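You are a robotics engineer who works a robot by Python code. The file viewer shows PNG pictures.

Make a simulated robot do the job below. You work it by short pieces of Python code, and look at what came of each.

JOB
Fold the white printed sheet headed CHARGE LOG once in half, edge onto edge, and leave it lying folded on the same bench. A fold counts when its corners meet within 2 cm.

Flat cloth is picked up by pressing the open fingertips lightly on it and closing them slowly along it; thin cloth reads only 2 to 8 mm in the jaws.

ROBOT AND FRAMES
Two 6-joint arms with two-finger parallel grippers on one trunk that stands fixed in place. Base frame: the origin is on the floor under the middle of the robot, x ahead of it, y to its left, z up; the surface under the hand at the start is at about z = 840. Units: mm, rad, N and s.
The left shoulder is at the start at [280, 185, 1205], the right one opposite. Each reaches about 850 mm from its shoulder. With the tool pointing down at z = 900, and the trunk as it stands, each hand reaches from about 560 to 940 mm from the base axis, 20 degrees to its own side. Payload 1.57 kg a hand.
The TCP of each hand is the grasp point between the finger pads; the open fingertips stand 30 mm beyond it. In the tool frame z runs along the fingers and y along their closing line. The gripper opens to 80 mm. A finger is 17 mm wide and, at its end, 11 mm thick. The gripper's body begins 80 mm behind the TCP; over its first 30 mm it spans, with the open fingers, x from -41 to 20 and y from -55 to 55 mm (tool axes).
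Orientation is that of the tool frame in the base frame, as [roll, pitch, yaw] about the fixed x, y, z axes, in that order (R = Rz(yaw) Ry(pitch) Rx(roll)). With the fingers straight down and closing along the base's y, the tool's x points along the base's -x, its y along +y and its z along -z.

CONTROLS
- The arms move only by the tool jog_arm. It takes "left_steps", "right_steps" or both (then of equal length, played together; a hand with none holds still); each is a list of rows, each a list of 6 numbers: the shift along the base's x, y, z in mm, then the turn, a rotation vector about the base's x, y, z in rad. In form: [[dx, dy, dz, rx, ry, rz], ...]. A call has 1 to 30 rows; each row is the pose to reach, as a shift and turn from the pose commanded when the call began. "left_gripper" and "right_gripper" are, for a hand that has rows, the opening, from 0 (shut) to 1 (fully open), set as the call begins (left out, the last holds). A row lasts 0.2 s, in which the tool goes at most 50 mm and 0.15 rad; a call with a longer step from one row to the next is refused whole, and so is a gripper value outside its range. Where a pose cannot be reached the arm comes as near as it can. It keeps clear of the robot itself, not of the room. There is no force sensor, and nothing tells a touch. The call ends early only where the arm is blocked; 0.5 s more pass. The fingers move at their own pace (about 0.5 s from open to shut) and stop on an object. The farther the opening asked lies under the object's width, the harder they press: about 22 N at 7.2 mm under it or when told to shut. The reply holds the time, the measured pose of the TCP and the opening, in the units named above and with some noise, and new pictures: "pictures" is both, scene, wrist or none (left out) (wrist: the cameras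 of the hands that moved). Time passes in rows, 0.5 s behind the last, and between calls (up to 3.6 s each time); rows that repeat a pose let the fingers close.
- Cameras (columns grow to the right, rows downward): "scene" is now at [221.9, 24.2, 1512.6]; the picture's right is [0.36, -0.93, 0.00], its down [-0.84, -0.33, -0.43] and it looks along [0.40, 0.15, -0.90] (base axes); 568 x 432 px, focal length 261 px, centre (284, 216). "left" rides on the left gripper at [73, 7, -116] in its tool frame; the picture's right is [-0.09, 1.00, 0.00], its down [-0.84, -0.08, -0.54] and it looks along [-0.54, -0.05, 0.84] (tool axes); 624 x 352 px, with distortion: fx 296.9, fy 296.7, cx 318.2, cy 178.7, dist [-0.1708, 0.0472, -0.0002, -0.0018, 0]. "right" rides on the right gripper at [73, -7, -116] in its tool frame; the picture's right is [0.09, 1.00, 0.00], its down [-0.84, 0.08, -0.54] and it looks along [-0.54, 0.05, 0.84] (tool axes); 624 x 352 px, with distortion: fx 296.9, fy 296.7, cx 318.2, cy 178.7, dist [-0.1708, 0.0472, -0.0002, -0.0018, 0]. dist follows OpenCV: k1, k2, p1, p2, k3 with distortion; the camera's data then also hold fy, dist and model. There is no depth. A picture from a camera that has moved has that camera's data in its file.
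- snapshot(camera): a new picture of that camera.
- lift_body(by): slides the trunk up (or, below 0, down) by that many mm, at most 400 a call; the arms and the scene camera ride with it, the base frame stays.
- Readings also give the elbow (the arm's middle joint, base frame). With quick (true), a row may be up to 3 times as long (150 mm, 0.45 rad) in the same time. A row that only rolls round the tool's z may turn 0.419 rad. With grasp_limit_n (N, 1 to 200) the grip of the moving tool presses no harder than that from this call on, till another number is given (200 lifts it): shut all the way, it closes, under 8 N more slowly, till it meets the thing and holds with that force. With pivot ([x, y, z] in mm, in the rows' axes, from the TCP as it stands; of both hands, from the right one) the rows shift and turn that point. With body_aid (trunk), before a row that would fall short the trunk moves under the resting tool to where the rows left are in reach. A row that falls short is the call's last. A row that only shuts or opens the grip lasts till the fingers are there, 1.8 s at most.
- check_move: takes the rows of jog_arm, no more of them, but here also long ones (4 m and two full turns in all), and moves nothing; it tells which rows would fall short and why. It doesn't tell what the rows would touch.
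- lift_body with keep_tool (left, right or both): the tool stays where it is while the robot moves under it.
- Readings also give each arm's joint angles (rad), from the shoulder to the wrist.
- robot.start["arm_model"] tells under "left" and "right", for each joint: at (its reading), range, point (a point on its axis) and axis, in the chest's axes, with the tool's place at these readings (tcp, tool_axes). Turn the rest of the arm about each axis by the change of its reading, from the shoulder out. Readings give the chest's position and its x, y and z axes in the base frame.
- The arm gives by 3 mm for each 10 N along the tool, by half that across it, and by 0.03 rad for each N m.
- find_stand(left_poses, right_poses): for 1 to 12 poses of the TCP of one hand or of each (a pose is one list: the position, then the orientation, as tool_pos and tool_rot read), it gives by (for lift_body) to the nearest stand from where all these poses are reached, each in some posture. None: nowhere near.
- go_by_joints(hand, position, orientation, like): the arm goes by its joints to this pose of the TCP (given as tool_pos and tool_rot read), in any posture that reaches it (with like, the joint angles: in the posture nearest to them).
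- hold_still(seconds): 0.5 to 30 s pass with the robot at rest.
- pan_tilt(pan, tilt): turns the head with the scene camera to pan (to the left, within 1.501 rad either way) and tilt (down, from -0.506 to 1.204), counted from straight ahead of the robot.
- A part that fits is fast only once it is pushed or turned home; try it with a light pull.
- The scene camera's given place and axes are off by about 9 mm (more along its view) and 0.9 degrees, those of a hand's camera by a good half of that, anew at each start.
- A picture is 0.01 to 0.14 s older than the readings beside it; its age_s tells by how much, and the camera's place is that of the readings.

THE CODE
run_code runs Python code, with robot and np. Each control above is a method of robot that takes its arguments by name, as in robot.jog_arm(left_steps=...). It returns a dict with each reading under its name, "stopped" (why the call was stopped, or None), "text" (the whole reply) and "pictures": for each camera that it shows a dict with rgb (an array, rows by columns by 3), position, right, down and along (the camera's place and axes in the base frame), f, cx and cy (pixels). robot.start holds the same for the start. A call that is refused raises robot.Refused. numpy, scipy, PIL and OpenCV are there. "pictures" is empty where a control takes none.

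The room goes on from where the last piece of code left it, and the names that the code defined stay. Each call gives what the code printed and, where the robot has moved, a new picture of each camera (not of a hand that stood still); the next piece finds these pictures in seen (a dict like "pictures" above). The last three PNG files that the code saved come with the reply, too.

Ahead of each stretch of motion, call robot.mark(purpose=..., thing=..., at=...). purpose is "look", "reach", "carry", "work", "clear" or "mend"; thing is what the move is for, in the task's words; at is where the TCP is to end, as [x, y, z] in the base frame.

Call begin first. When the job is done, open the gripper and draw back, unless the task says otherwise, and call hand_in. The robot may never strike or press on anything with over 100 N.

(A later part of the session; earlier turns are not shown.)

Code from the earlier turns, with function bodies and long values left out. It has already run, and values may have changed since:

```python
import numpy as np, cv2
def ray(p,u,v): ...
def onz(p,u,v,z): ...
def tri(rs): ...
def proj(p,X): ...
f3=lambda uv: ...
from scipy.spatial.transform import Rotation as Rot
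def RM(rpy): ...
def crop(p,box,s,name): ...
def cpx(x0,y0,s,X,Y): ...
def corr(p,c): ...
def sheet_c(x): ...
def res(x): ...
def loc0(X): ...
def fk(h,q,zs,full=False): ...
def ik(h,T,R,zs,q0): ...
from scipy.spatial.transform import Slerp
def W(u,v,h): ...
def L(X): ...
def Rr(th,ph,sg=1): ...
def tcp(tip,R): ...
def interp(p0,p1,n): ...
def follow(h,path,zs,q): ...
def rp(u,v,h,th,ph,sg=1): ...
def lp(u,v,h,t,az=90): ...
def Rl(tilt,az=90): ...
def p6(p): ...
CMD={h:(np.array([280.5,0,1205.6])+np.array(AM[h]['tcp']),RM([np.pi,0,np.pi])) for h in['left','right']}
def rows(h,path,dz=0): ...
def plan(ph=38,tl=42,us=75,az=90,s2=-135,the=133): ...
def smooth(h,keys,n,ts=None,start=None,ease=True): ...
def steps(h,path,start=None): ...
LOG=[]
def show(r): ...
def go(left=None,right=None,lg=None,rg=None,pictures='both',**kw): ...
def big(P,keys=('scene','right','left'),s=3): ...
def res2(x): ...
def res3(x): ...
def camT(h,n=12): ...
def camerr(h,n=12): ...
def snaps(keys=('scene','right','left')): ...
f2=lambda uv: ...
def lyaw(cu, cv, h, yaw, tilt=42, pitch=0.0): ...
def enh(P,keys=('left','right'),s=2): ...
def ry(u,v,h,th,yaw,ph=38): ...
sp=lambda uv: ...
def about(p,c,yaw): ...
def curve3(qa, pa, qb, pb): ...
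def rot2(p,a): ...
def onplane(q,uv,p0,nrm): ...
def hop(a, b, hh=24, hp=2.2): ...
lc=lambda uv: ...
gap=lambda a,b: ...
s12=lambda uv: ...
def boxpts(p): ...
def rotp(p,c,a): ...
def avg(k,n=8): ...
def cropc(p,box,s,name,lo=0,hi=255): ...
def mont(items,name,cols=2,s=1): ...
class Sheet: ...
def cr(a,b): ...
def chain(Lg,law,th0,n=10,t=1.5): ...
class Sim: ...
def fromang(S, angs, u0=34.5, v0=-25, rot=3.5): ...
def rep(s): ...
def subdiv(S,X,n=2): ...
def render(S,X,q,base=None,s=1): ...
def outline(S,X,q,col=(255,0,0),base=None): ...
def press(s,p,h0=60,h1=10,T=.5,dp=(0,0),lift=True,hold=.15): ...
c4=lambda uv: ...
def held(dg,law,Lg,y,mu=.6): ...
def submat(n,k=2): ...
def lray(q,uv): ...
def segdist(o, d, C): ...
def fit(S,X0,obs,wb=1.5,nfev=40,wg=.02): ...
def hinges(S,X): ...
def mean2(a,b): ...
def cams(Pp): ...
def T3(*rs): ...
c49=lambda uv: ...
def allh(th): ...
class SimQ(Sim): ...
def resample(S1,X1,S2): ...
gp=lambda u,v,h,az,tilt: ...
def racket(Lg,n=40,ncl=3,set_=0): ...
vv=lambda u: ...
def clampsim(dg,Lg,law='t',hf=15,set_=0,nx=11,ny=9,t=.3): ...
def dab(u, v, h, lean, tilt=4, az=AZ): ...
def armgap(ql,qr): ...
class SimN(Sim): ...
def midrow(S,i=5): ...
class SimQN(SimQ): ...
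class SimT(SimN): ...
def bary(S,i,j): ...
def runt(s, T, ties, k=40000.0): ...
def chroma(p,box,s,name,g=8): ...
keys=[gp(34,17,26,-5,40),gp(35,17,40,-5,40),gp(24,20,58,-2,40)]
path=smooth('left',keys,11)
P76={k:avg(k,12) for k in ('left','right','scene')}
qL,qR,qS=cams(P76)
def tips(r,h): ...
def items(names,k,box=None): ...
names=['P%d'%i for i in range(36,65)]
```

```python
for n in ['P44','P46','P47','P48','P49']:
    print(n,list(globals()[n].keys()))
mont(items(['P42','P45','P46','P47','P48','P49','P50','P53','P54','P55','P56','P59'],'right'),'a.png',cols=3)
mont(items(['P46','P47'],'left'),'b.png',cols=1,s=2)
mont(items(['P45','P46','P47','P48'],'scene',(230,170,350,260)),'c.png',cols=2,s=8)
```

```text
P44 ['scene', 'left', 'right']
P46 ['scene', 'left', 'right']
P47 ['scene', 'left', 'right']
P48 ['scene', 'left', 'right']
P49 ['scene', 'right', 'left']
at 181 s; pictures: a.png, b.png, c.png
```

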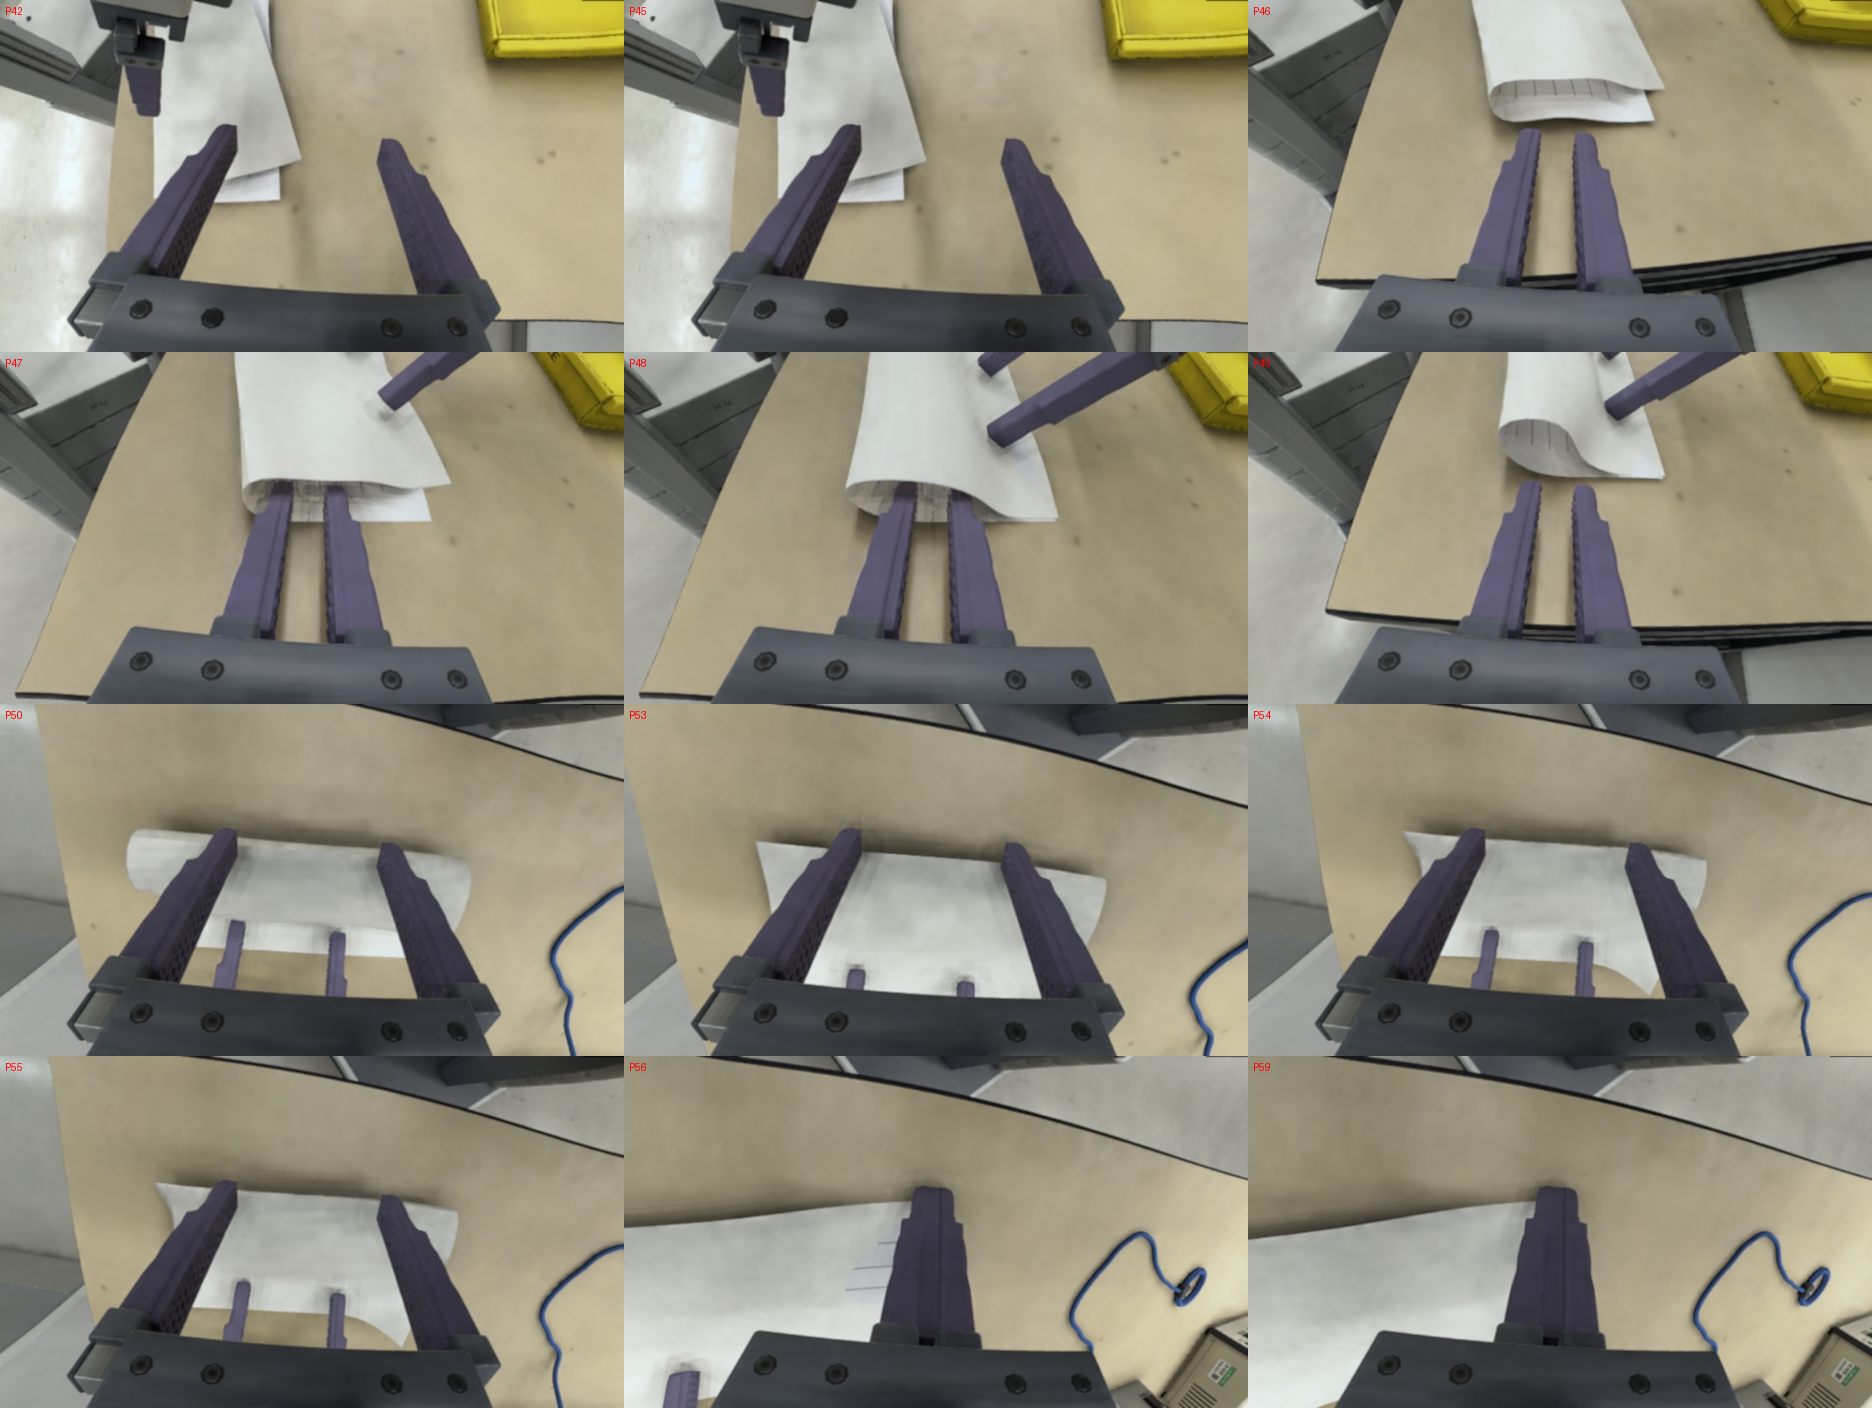

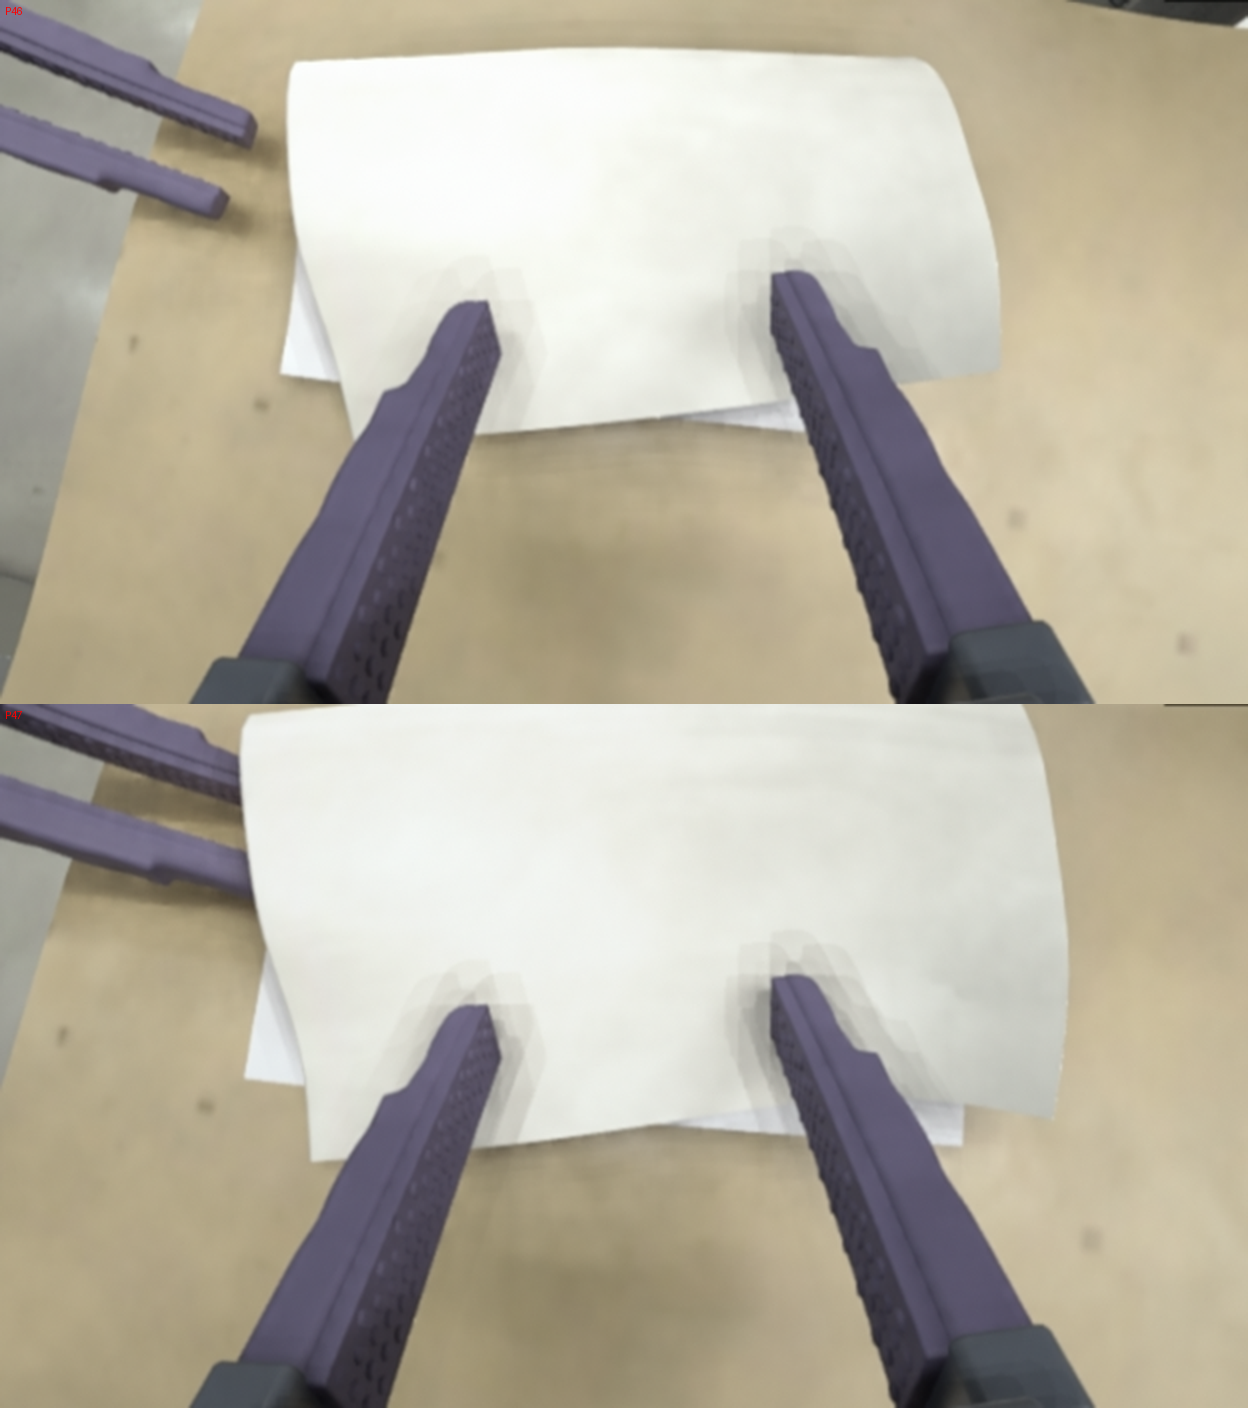

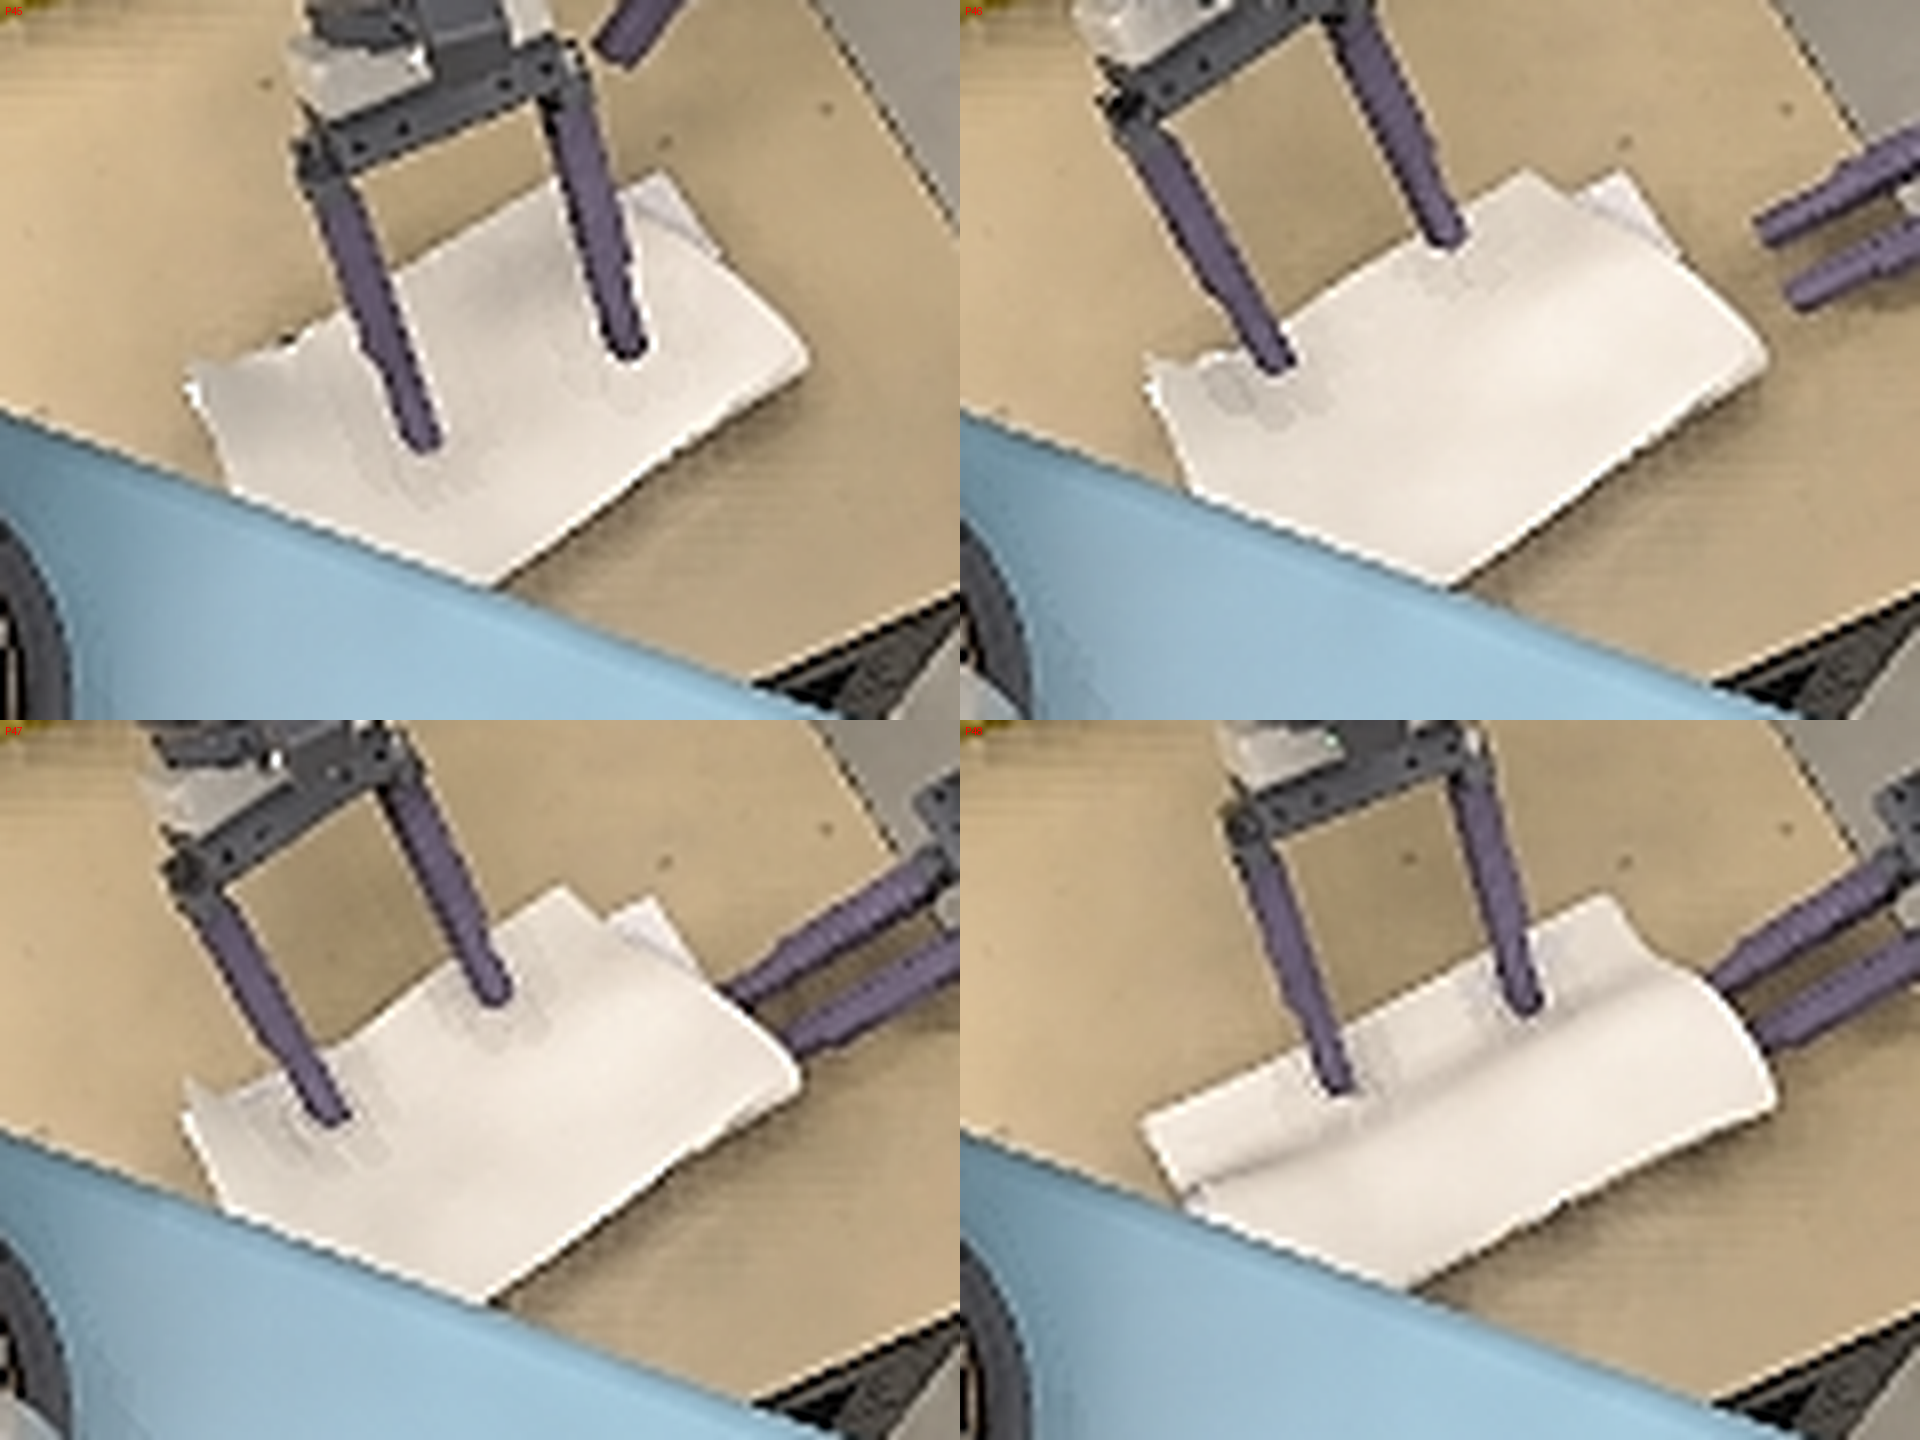

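```python
qL,qR,qS=cams(P76)
cropc(P76['right'],(195,110,275,275),6,'a.png',60,230)
pa=[f2(p) for p in [(192,139),(176,165),(166,205),(163,245),(170,290),(190,330),(212,366),(236,410)]]
pb=[f2(p) for p in [(467,248),(466,280),(461,330),(457,380),(454,430),(451,460),(445,480),(442,518)]]
for x,e in curve3(qL,pa,qR,pb): print(np.round(x,1),e)
for uv in [(427,490),(429,440),(432,370),(436,330),(441,297),(450,265)]:
    o,d=ray(qR,*f2(uv));o_=L(o);d_=L(o+d)-o_
    print(uv,[np.round(o_+d_*(h-o_[2])/d_[2],1) for h in (1.5,8,14)])
print(P76['scene']['position'])
c=[k for k in globals() if k.startswith('hist') or k.startswith('In')];print(c)
r=LOG[-1];print(r['left_joint angles'],r['right_joint angles'])
for i in (26,27,28,29): print(LOG[i]['left_joint angles'],LOG[i]['right_joint angles'],LOG[i]['chest position'])
```

```text
[ -75.5 -134.7   34. ] 0.0
[ -62.7 -135.6   39.6] 0.1
[ -46.3 -136.2   42.5] 0.1
[ -31.3 -136.1   43.1] 0.0
[ -15.8 -135.3   40.4] 0.0
[  -2.9 -133.8   32.8] 0.0
[   8.9 -132.6   23.7] 0.0
[  24.5 -131.1   13.5] 0.1
(427, 490) [array([  33.1, -135.7,    1.5]), array([  28.3, -137. ,    8. ]), array([  24. , -138.1,   14. ])]
(429, 440) [array([   8.3, -136. ,    1.5]), array([   4.4, -137.2,    8. ]), array([   0.7, -138.4,   14. ])]
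(432, 370) [array([ -23. , -136.5,    1.5]), array([ -26. , -137.7,    8. ]), array([ -28.8, -138.9,   14. ])]
(436, 330) [array([ -39.5, -136.1,    1.5]), array([ -42. , -137.3,    8. ]), array([ -44.3, -138.5,   14. ])]
(441, 297) [array([ -52.5, -135.2,    1.5]), array([ -54.6, -136.5,    8. ]), array([ -56.5, -137.6,   14. ])]
(450, 265) [array([ -64.8, -133. ,    1.5]), array([ -66.5, -134.3,    8. ]), array([ -68.1, -135.5,   14. ])]
[ 222.    24.1 1582.1]
[]
[0.246, 1.157, 0.0, 1.815, 0.401, 0.853, 0.099] [-0.403, 1.049, 0.0, 1.815, 0.51, 0.698, -0.956]
[0.295, 1.15, 0.0, 1.934, 0.712, 0.745, 0.059] [-0.044, 1.595, 0.0, 1.066, 0.803, 1.354, 0.394] [280.4, 0.7, 1274.0]
[0.284, 1.253, 0.0, 1.852, 0.737, 0.728, 0.04] [-0.124, 1.621, 0.0, 1.084, 0.808, 1.34, 0.358] [280.2, 0.7, 1274.1]
[0.152, 1.307, 0.0, 1.676, 0.562, 0.829, 0.129] [-0.124, 1.621, 0.0, 1.084, 0.808, 1.34, 0.358] [280.2, 0.7, 1274.1]
[0.152, 1.318, 0.0, 1.663, 0.559, 0.838, 0.134] [-0.066, 1.587, 0.0, 1.035, 0.733, 1.379, 0.401] [280.2, 0.6, 1274.1]
at 181 s; pictures: a.png
```

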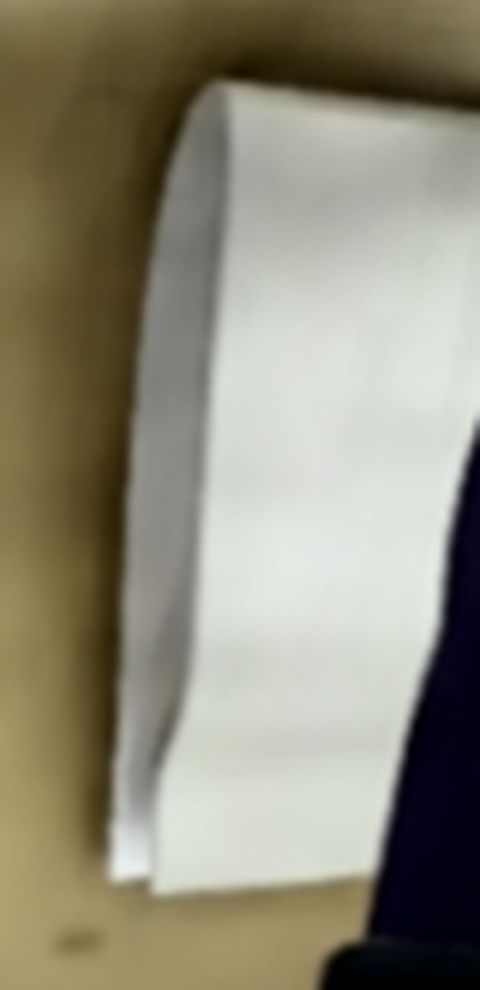

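```python
endR=gp(-36,-166,22,-90,60)
Rm=Slerp([0,1],Rot.from_matrix([CMD['right'][1],endR[1]]))
def tipP(u,v,h,R): return (W(u,v,h)-30*R[:,2],R)
keysR=[tipP(-68,-150,72,Rm(0.33).as_matrix()),tipP(-48,-178,52,Rm(0.72).as_matrix()),endR]
n=17
pR=smooth('right',keysR,n)
pL=smooth('left',[gp(4,22.5,53,4,40)],n)
print(steps('right',pR),steps('left',pL),min(gap(a,b) for a,b in zip(pL,pR)))
qsR=follow('right',pR,1272.8,LOG[-1]['right_joint angles']);qsL=follow('left',pL,1272.8,LOG[-1]['left_joint angles'])
print([round(e,1) for q,e in qsR],min(armgap(a[0],b[0]) for a,b in zip(qsL,qsR)))
for p in pR:
    pts=L(boxpts(p)) if False else np.array([L(x) for x in boxpts(p)])
    m=(pts[:,1]>-143)&(pts[:,0]>-100)&(pts[:,0]<55)
    print(np.round(L(p[0]+30*p[1][:,2])),'lowest over sheet',np.round(pts[m,2].min()) if m.any() else None,'lowest',np.round(pts[:,2].min()))
c=robot.check_move(left_steps=rows('left',pL),right_steps=rows('right',pR));print(c['text'][:300])
```

```text
(np.float64(10.738141401977884), 0.1321298618088402) (np.float64(1.5432327030331243), 0.007694653286830207) 85.98923873452372
[np.float64(0.0), np.float64(0.0), np.float64(0.0), np.float64(0.0), np.float64(0.0), np.float64(0.0), np.float64(0.0), np.float64(0.0), np.float64(0.0), np.float64(0.0), np.float64(0.0), np.float64(0.0), np.float64(0.0), np.float64(0.0), np.float64(0.0), np.float64(0.0), np.float64(0.0)] 270.52513025334474
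[ -80. -106.   71.] lowest over sheet 61.0 lowest 45.0
[ -79. -114.   71.] lowest over sheet 61.0 lowest 44.0
[ -77. -122.   72.] lowest over sheet 61.0 lowest 44.0
[ -75. -130.   72.] lowest over sheet 78.0 lowest 43.0
[ -72. -139.   72.] lowest over sheet 77.0 lowest 43.0
[ -69. -147.   72.] lowest over sheet 77.0 lowest 42.0
[ -66. -154.   72.] lowest over sheet 75.0 lowest 42.0
[ -61. -162.   69.] lowest over sheet 88.0 lowest 41.0
[ -56. -169.   65.] lowest over sheet 81.0 lowest 38.0
[ -52. -175.   61.] lowest over sheet 86.0 lowest 35.0
[ -49. -178.   55.] lowest over sheet None lowest 33.0
[ -48. -178.   50.] lowest over sheet None lowest 30.0
[ -45. -175.   44.] lowest over sheet None lowest 27.0
[ -43. -172.   38.] lowest over sheet None lowest 24.0
[ -40. -168.   32.] lowest over sheet None lowest 20.0
[ -38. -164.   27.] lowest over sheet None lowest 17.0
[ -36. -160.   22.] lowest over sheet None lowest 14.0
every row is in reach
at 181 s; pictures: scene
```

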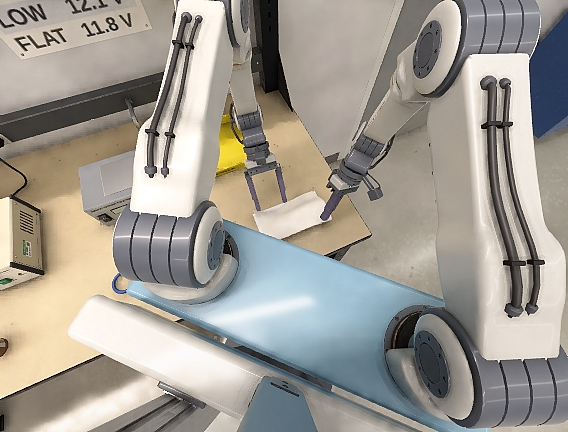

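```python
robot.mark(purpose='reach',thing='lower layer of the CHARGE LOG sheet, to hold it while squaring the top',at=[float(x) for x in gp(-36,-128.5,4.8,-90,60)[0]])
r=go(left=pL,right=pR,rg=0.22,pictures=None)
P77={k:avg(k,10) for k in ('left','right','scene')}
enh(P77)
cropc(P77['scene'],(230,170,350,260),8,'scene.png')
```

```text
t 185.2 stopped None chest [279.8, -0.8, 1272.8]
left tip [-1.99 22.29 51.95] err [ 0.04  0.25 -1.08] rot err mrad [-2.11  1.73 -0.08] open 70.0 q [0.262, 1.152, 0.0, 1.909, 0.518, 0.768, 0.058]
right tip [ -36.3  -160.84   21.07] err [-0.13 -0.89 -1.  ] rot err mrad [2.8  0.8  6.05] open 17.8 q [-0.059, 1.614, 0.0, 1.007, 0.737, 1.415, 0.394]
at 185 s; pictures: scene, right, left, left.png, right.png, scene.png
```

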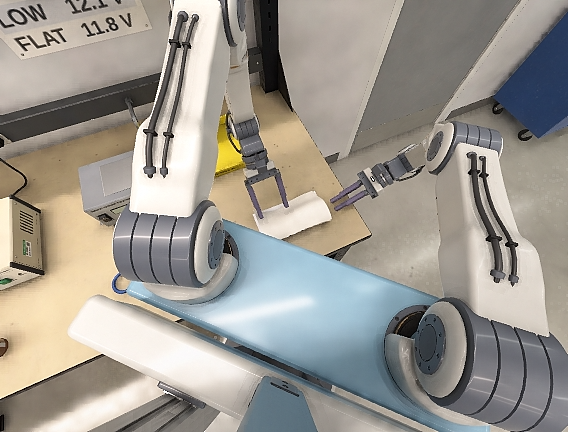

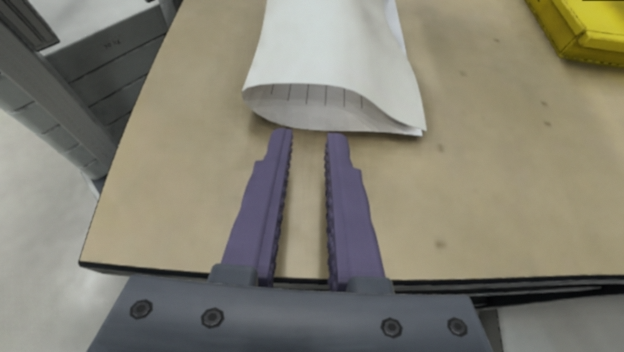

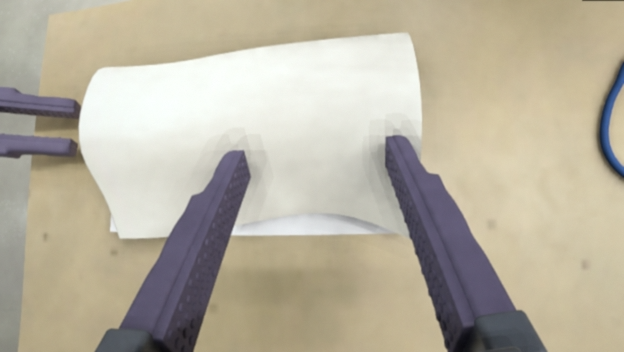

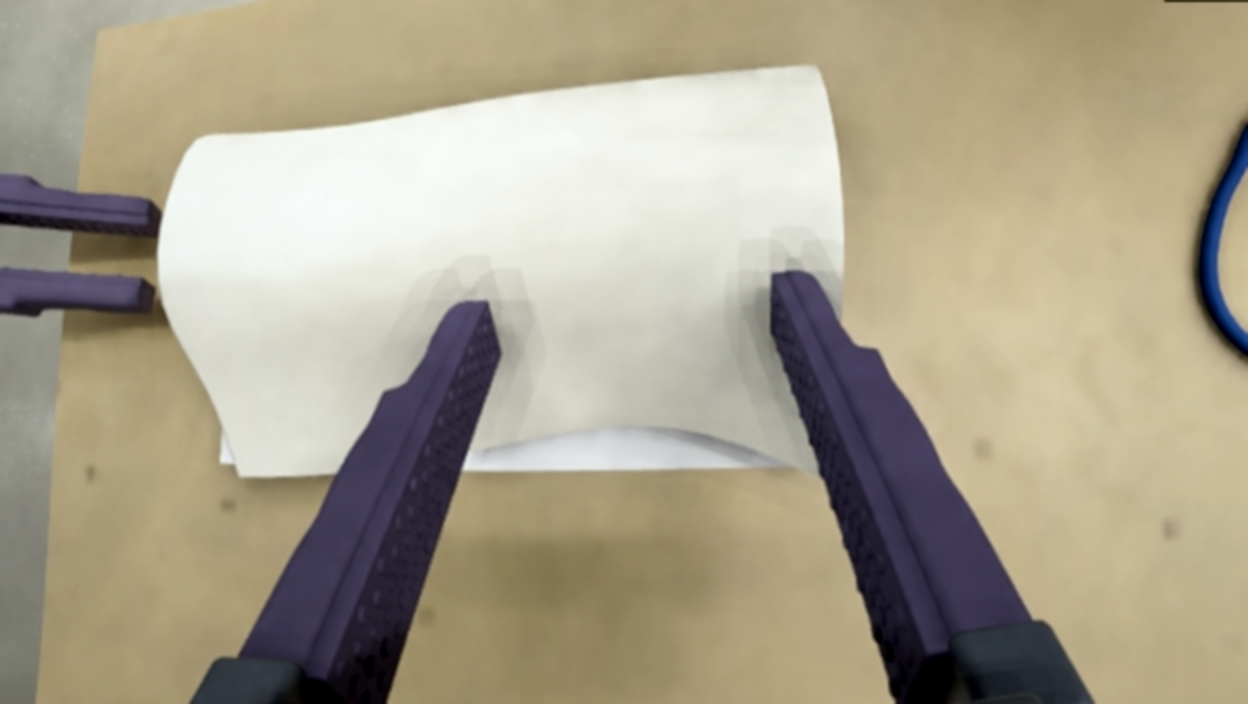

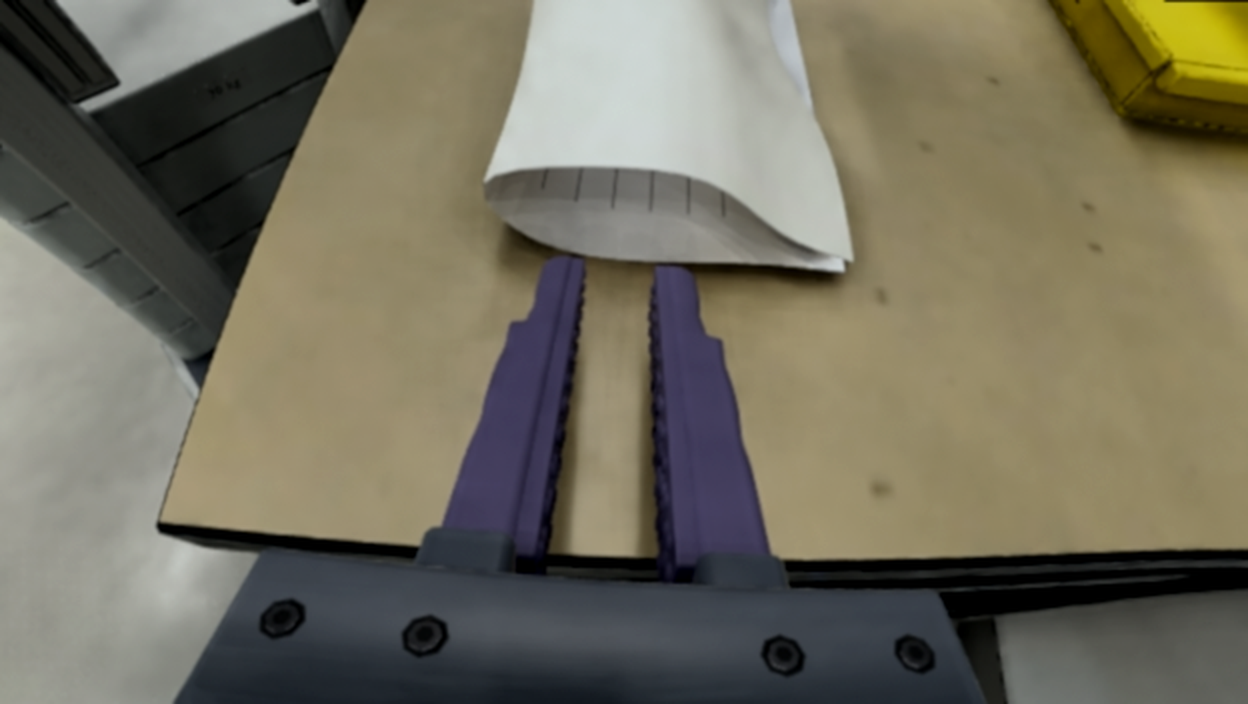

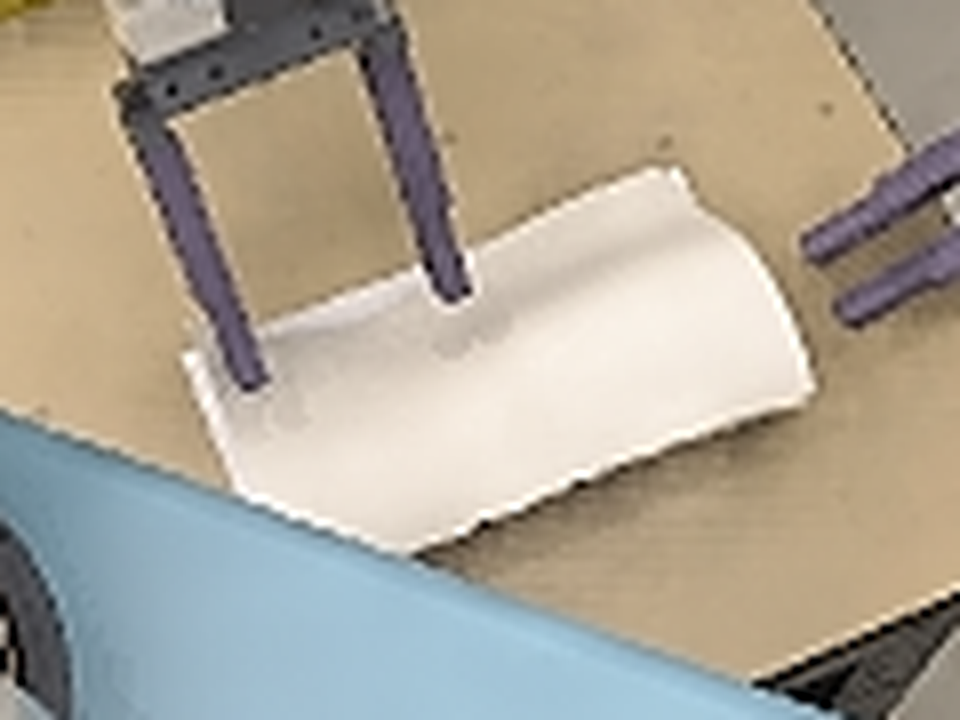

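```python
P77={k:avg(k,24) for k in ('left','right','scene')}
qL,qR,qS=cams(P77)
cropc(P77['right'],(230,0,440,150),6,'a.png',70,230)
cropc(P77['right'],(370,0,440,145),9,'b.png',100,230)
def onv(q,uv,v):
    o,d=ray(q,*uv);o_=L(o);d_=L(o+d)-o_;return np.round(o_+d_*(v-o_[1])/d_[1],1)
for p in [(485,182),(490,205),(505,223),(540,243),(580,255),(630,261),(700,263),(780,266),(845,273)]: print('bottom',p,onv(qR,f2(p),-136.3))
for p in [(500,175),(540,168),(600,167),(660,169),(700,179),(735,200),(770,227),(810,248),(853,261)]: print('top',p,onv(qR,f2(p),-135 if p[0]<720 else -131))
print('B',T3((qL,f2((220,463))),(qR,f2((845,273)))),'C',T3((qL,f2((239,477))),(qR,f2((853,261)))))
pa=[f2(p) for p in [(490,449),(520,441),(560,433),(600,429),(640,428)]]
pb=[f2(p) for p in [(815,118),(805,97),(790,72),(778,50),(771,25),(772,0)]]
for x,e in curve3(qL,pa,qR,pb): print('top edge',np.round(x,1),e)
pa=[f2(p) for p in [(480,471),(520,471),(560,470),(600,470),(640,469)]]
pb=[f2(p) for p in [(815,118),(808,80),(800,45),(790,0)]]
for x,e in curve3(qL,pa,qR,pb): print('bottom edge',np.round(x,1),e)
```

```text
bottom (485, 182) [ -78.5 -136.3   32.2]
bottom (490, 205) [ -78.2 -136.3   22.4]
bottom (505, 223) [ -74.5 -136.3   14.4]
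bottom (540, 243) [ -64.  -136.3    5.7]
bottom (580, 255) [ -51.  -136.3    1. ]
bottom (630, 261) [ -34.3 -136.3    0.1]
bottom (700, 263) [ -11.1 -136.3    2.6]
bottom (780, 266) [  15.5 -136.3    5.5]
bottom (845, 273) [  38.4 -136.3    5.6]
top (500, 175) [ -74.1 -135.    34.2]
top (540, 168) [ -62.4 -135.    38.2]
top (600, 167) [ -45.7 -135.    40.6]
top (660, 169) [ -29.2 -135.    42. ]
top (700, 179) [ -17.6 -135.    39.8]
top (735, 200) [  -5.  -131.    28.7]
top (770, 227) [   8.8 -131.    18.2]
top (810, 248) [  24.9 -131.    10.1]
top (853, 261) [  42.  -131.     5.9]
B (array([  38.5, -137.2,    6.7]), [0.6, 0.6]) C (array([  43.5, -130. ,    4.6]), [0.8, 0.8])
top edge [ 32.4 -31.9   2.7] 0.0
top edge [ 29.7 -21.4   2.4] 0.0
top edge [27.  -7.7  1.4] 0.0
top edge [25.7  6.1  1.8] 0.0
top edge [25.5 19.8  4.4] 0.0
bottom edge [ 40.2 -36.8  -1.3] 0.0
bottom edge [ 40.  -22.2  -0.9] 0.0
bottom edge [39.6 -8.2 -0.7] 0.0
bottom edge [39.7  5.6 -1.4] 0.0
bottom edge [39.4 19.2 -1.3] 0.0
at 185 s; pictures: a.png, b.png
```

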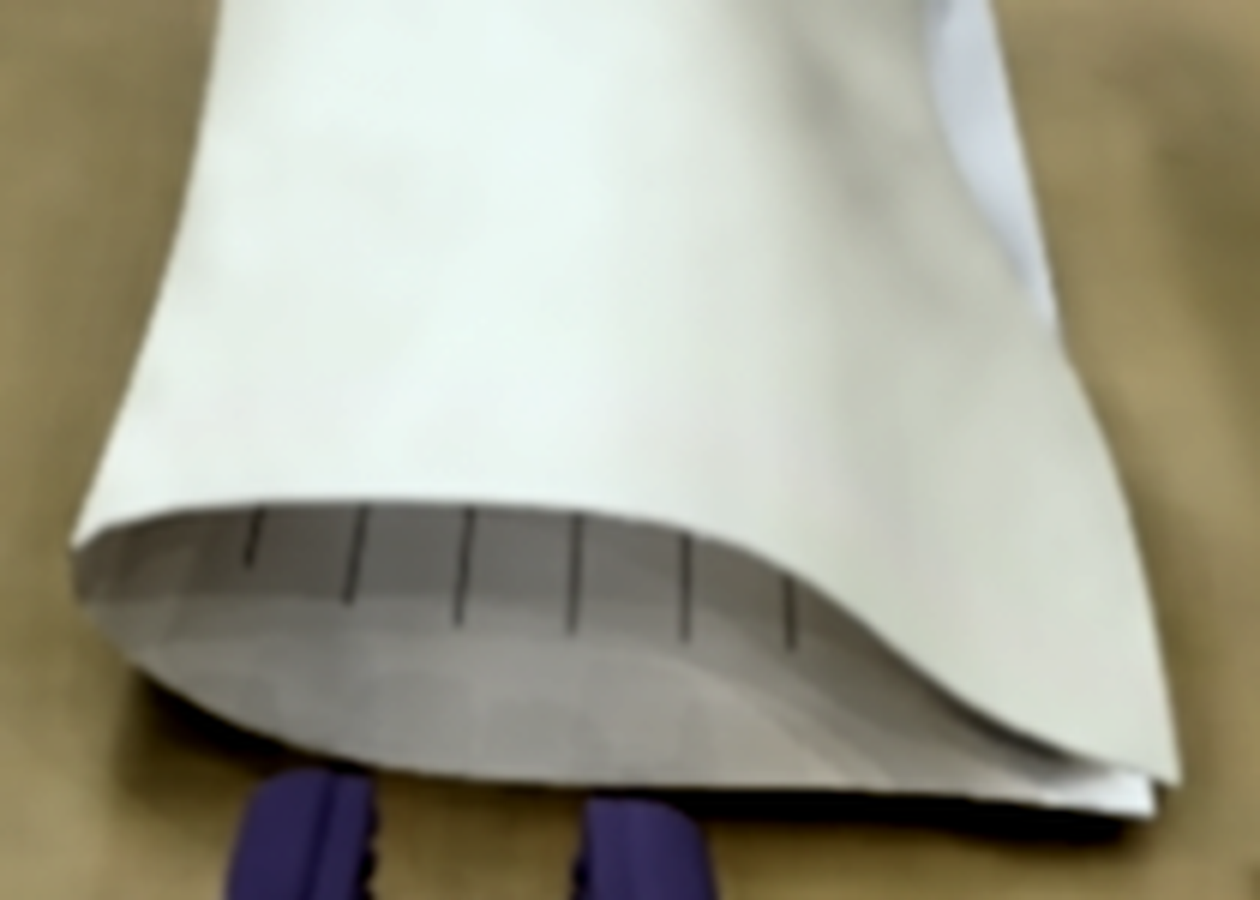

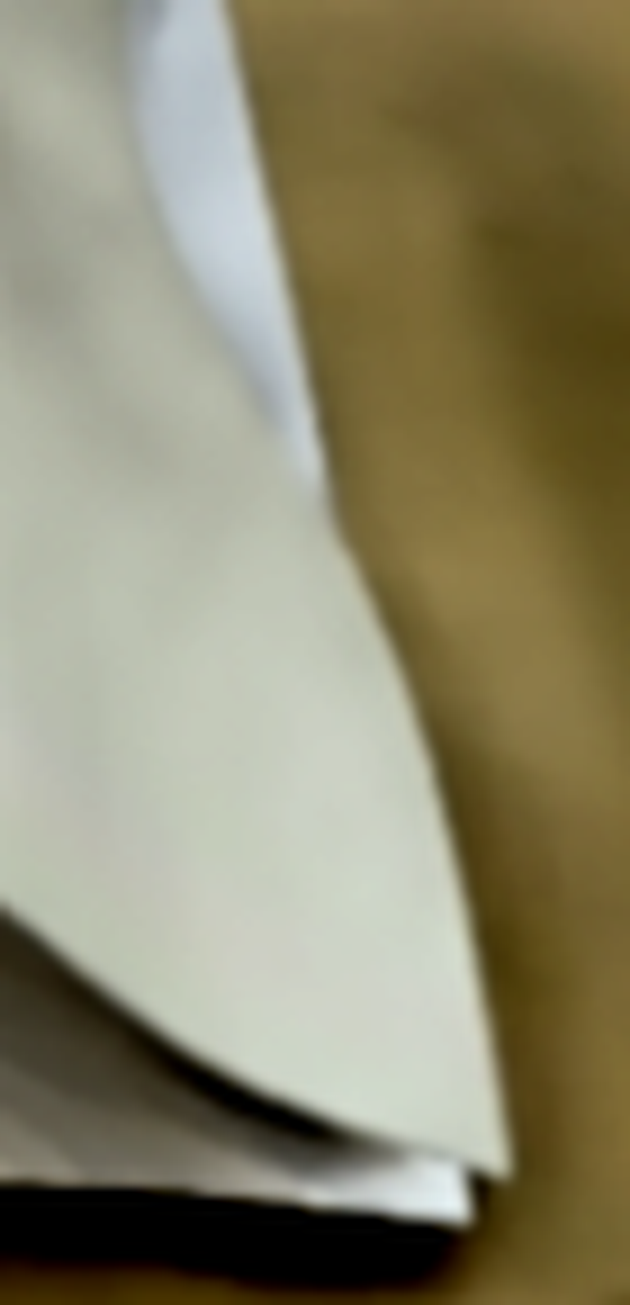

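```python
pin=gp(-36,-128,4.8,-90,60)
pR=smooth('right',[gp(-36,-140,19.5,-90,60),gp(-36,-130,13,-90,60),pin],7)
pR+= [pin]*8
pL=[CMD['left']]*6+smooth('left',[gp(4,22.5,40,4,40),gp(6,22.5,22,4,40),gp(8,22,9.5,4,40)],9)
print(steps('right',pR),steps('left',pL),min(gap(a,b) for a,b in zip(pL,pR)))
robot.mark(purpose='work',thing='CHARGE LOG sheet: hold the lower layer, press the top layer down',at=[float(x) for x in pL[-1][0]])
r=go(left=pL,right=pR,pictures=None)
P78={k:avg(k,10) for k in ('left','right','scene')}
enh(P78)
cropc(P78['scene'],(230,170,350,260),8,'scene.png')
```

```text
(np.float64(8.422724608328696), 1.842409005916591e-16) (np.float64(6.080760655000305), 1.7046501162913577e-16) 85.15359402384162
t 188.7 stopped None chest [279.4, -0.8, 1272.9]
left tip [ 1.61 21.74  9.22] err [-0.4   0.16 -0.28] rot err mrad [-1.97 -0.27 -2.09] open 70.0 q [0.267, 1.285, 0.0, 1.799, 0.524, 0.749, 0.042]
right tip [ -35.82 -121.3     7.71] err [0.31 0.46 2.5 ] rot err mrad [15.8  -0.25  5.16] open 17.8 q [-0.117, 1.621, 0.0, 1.091, 0.803, 1.344, 0.349]
at 189 s; pictures: scene, right, left, left.png, right.png, scene.png
```

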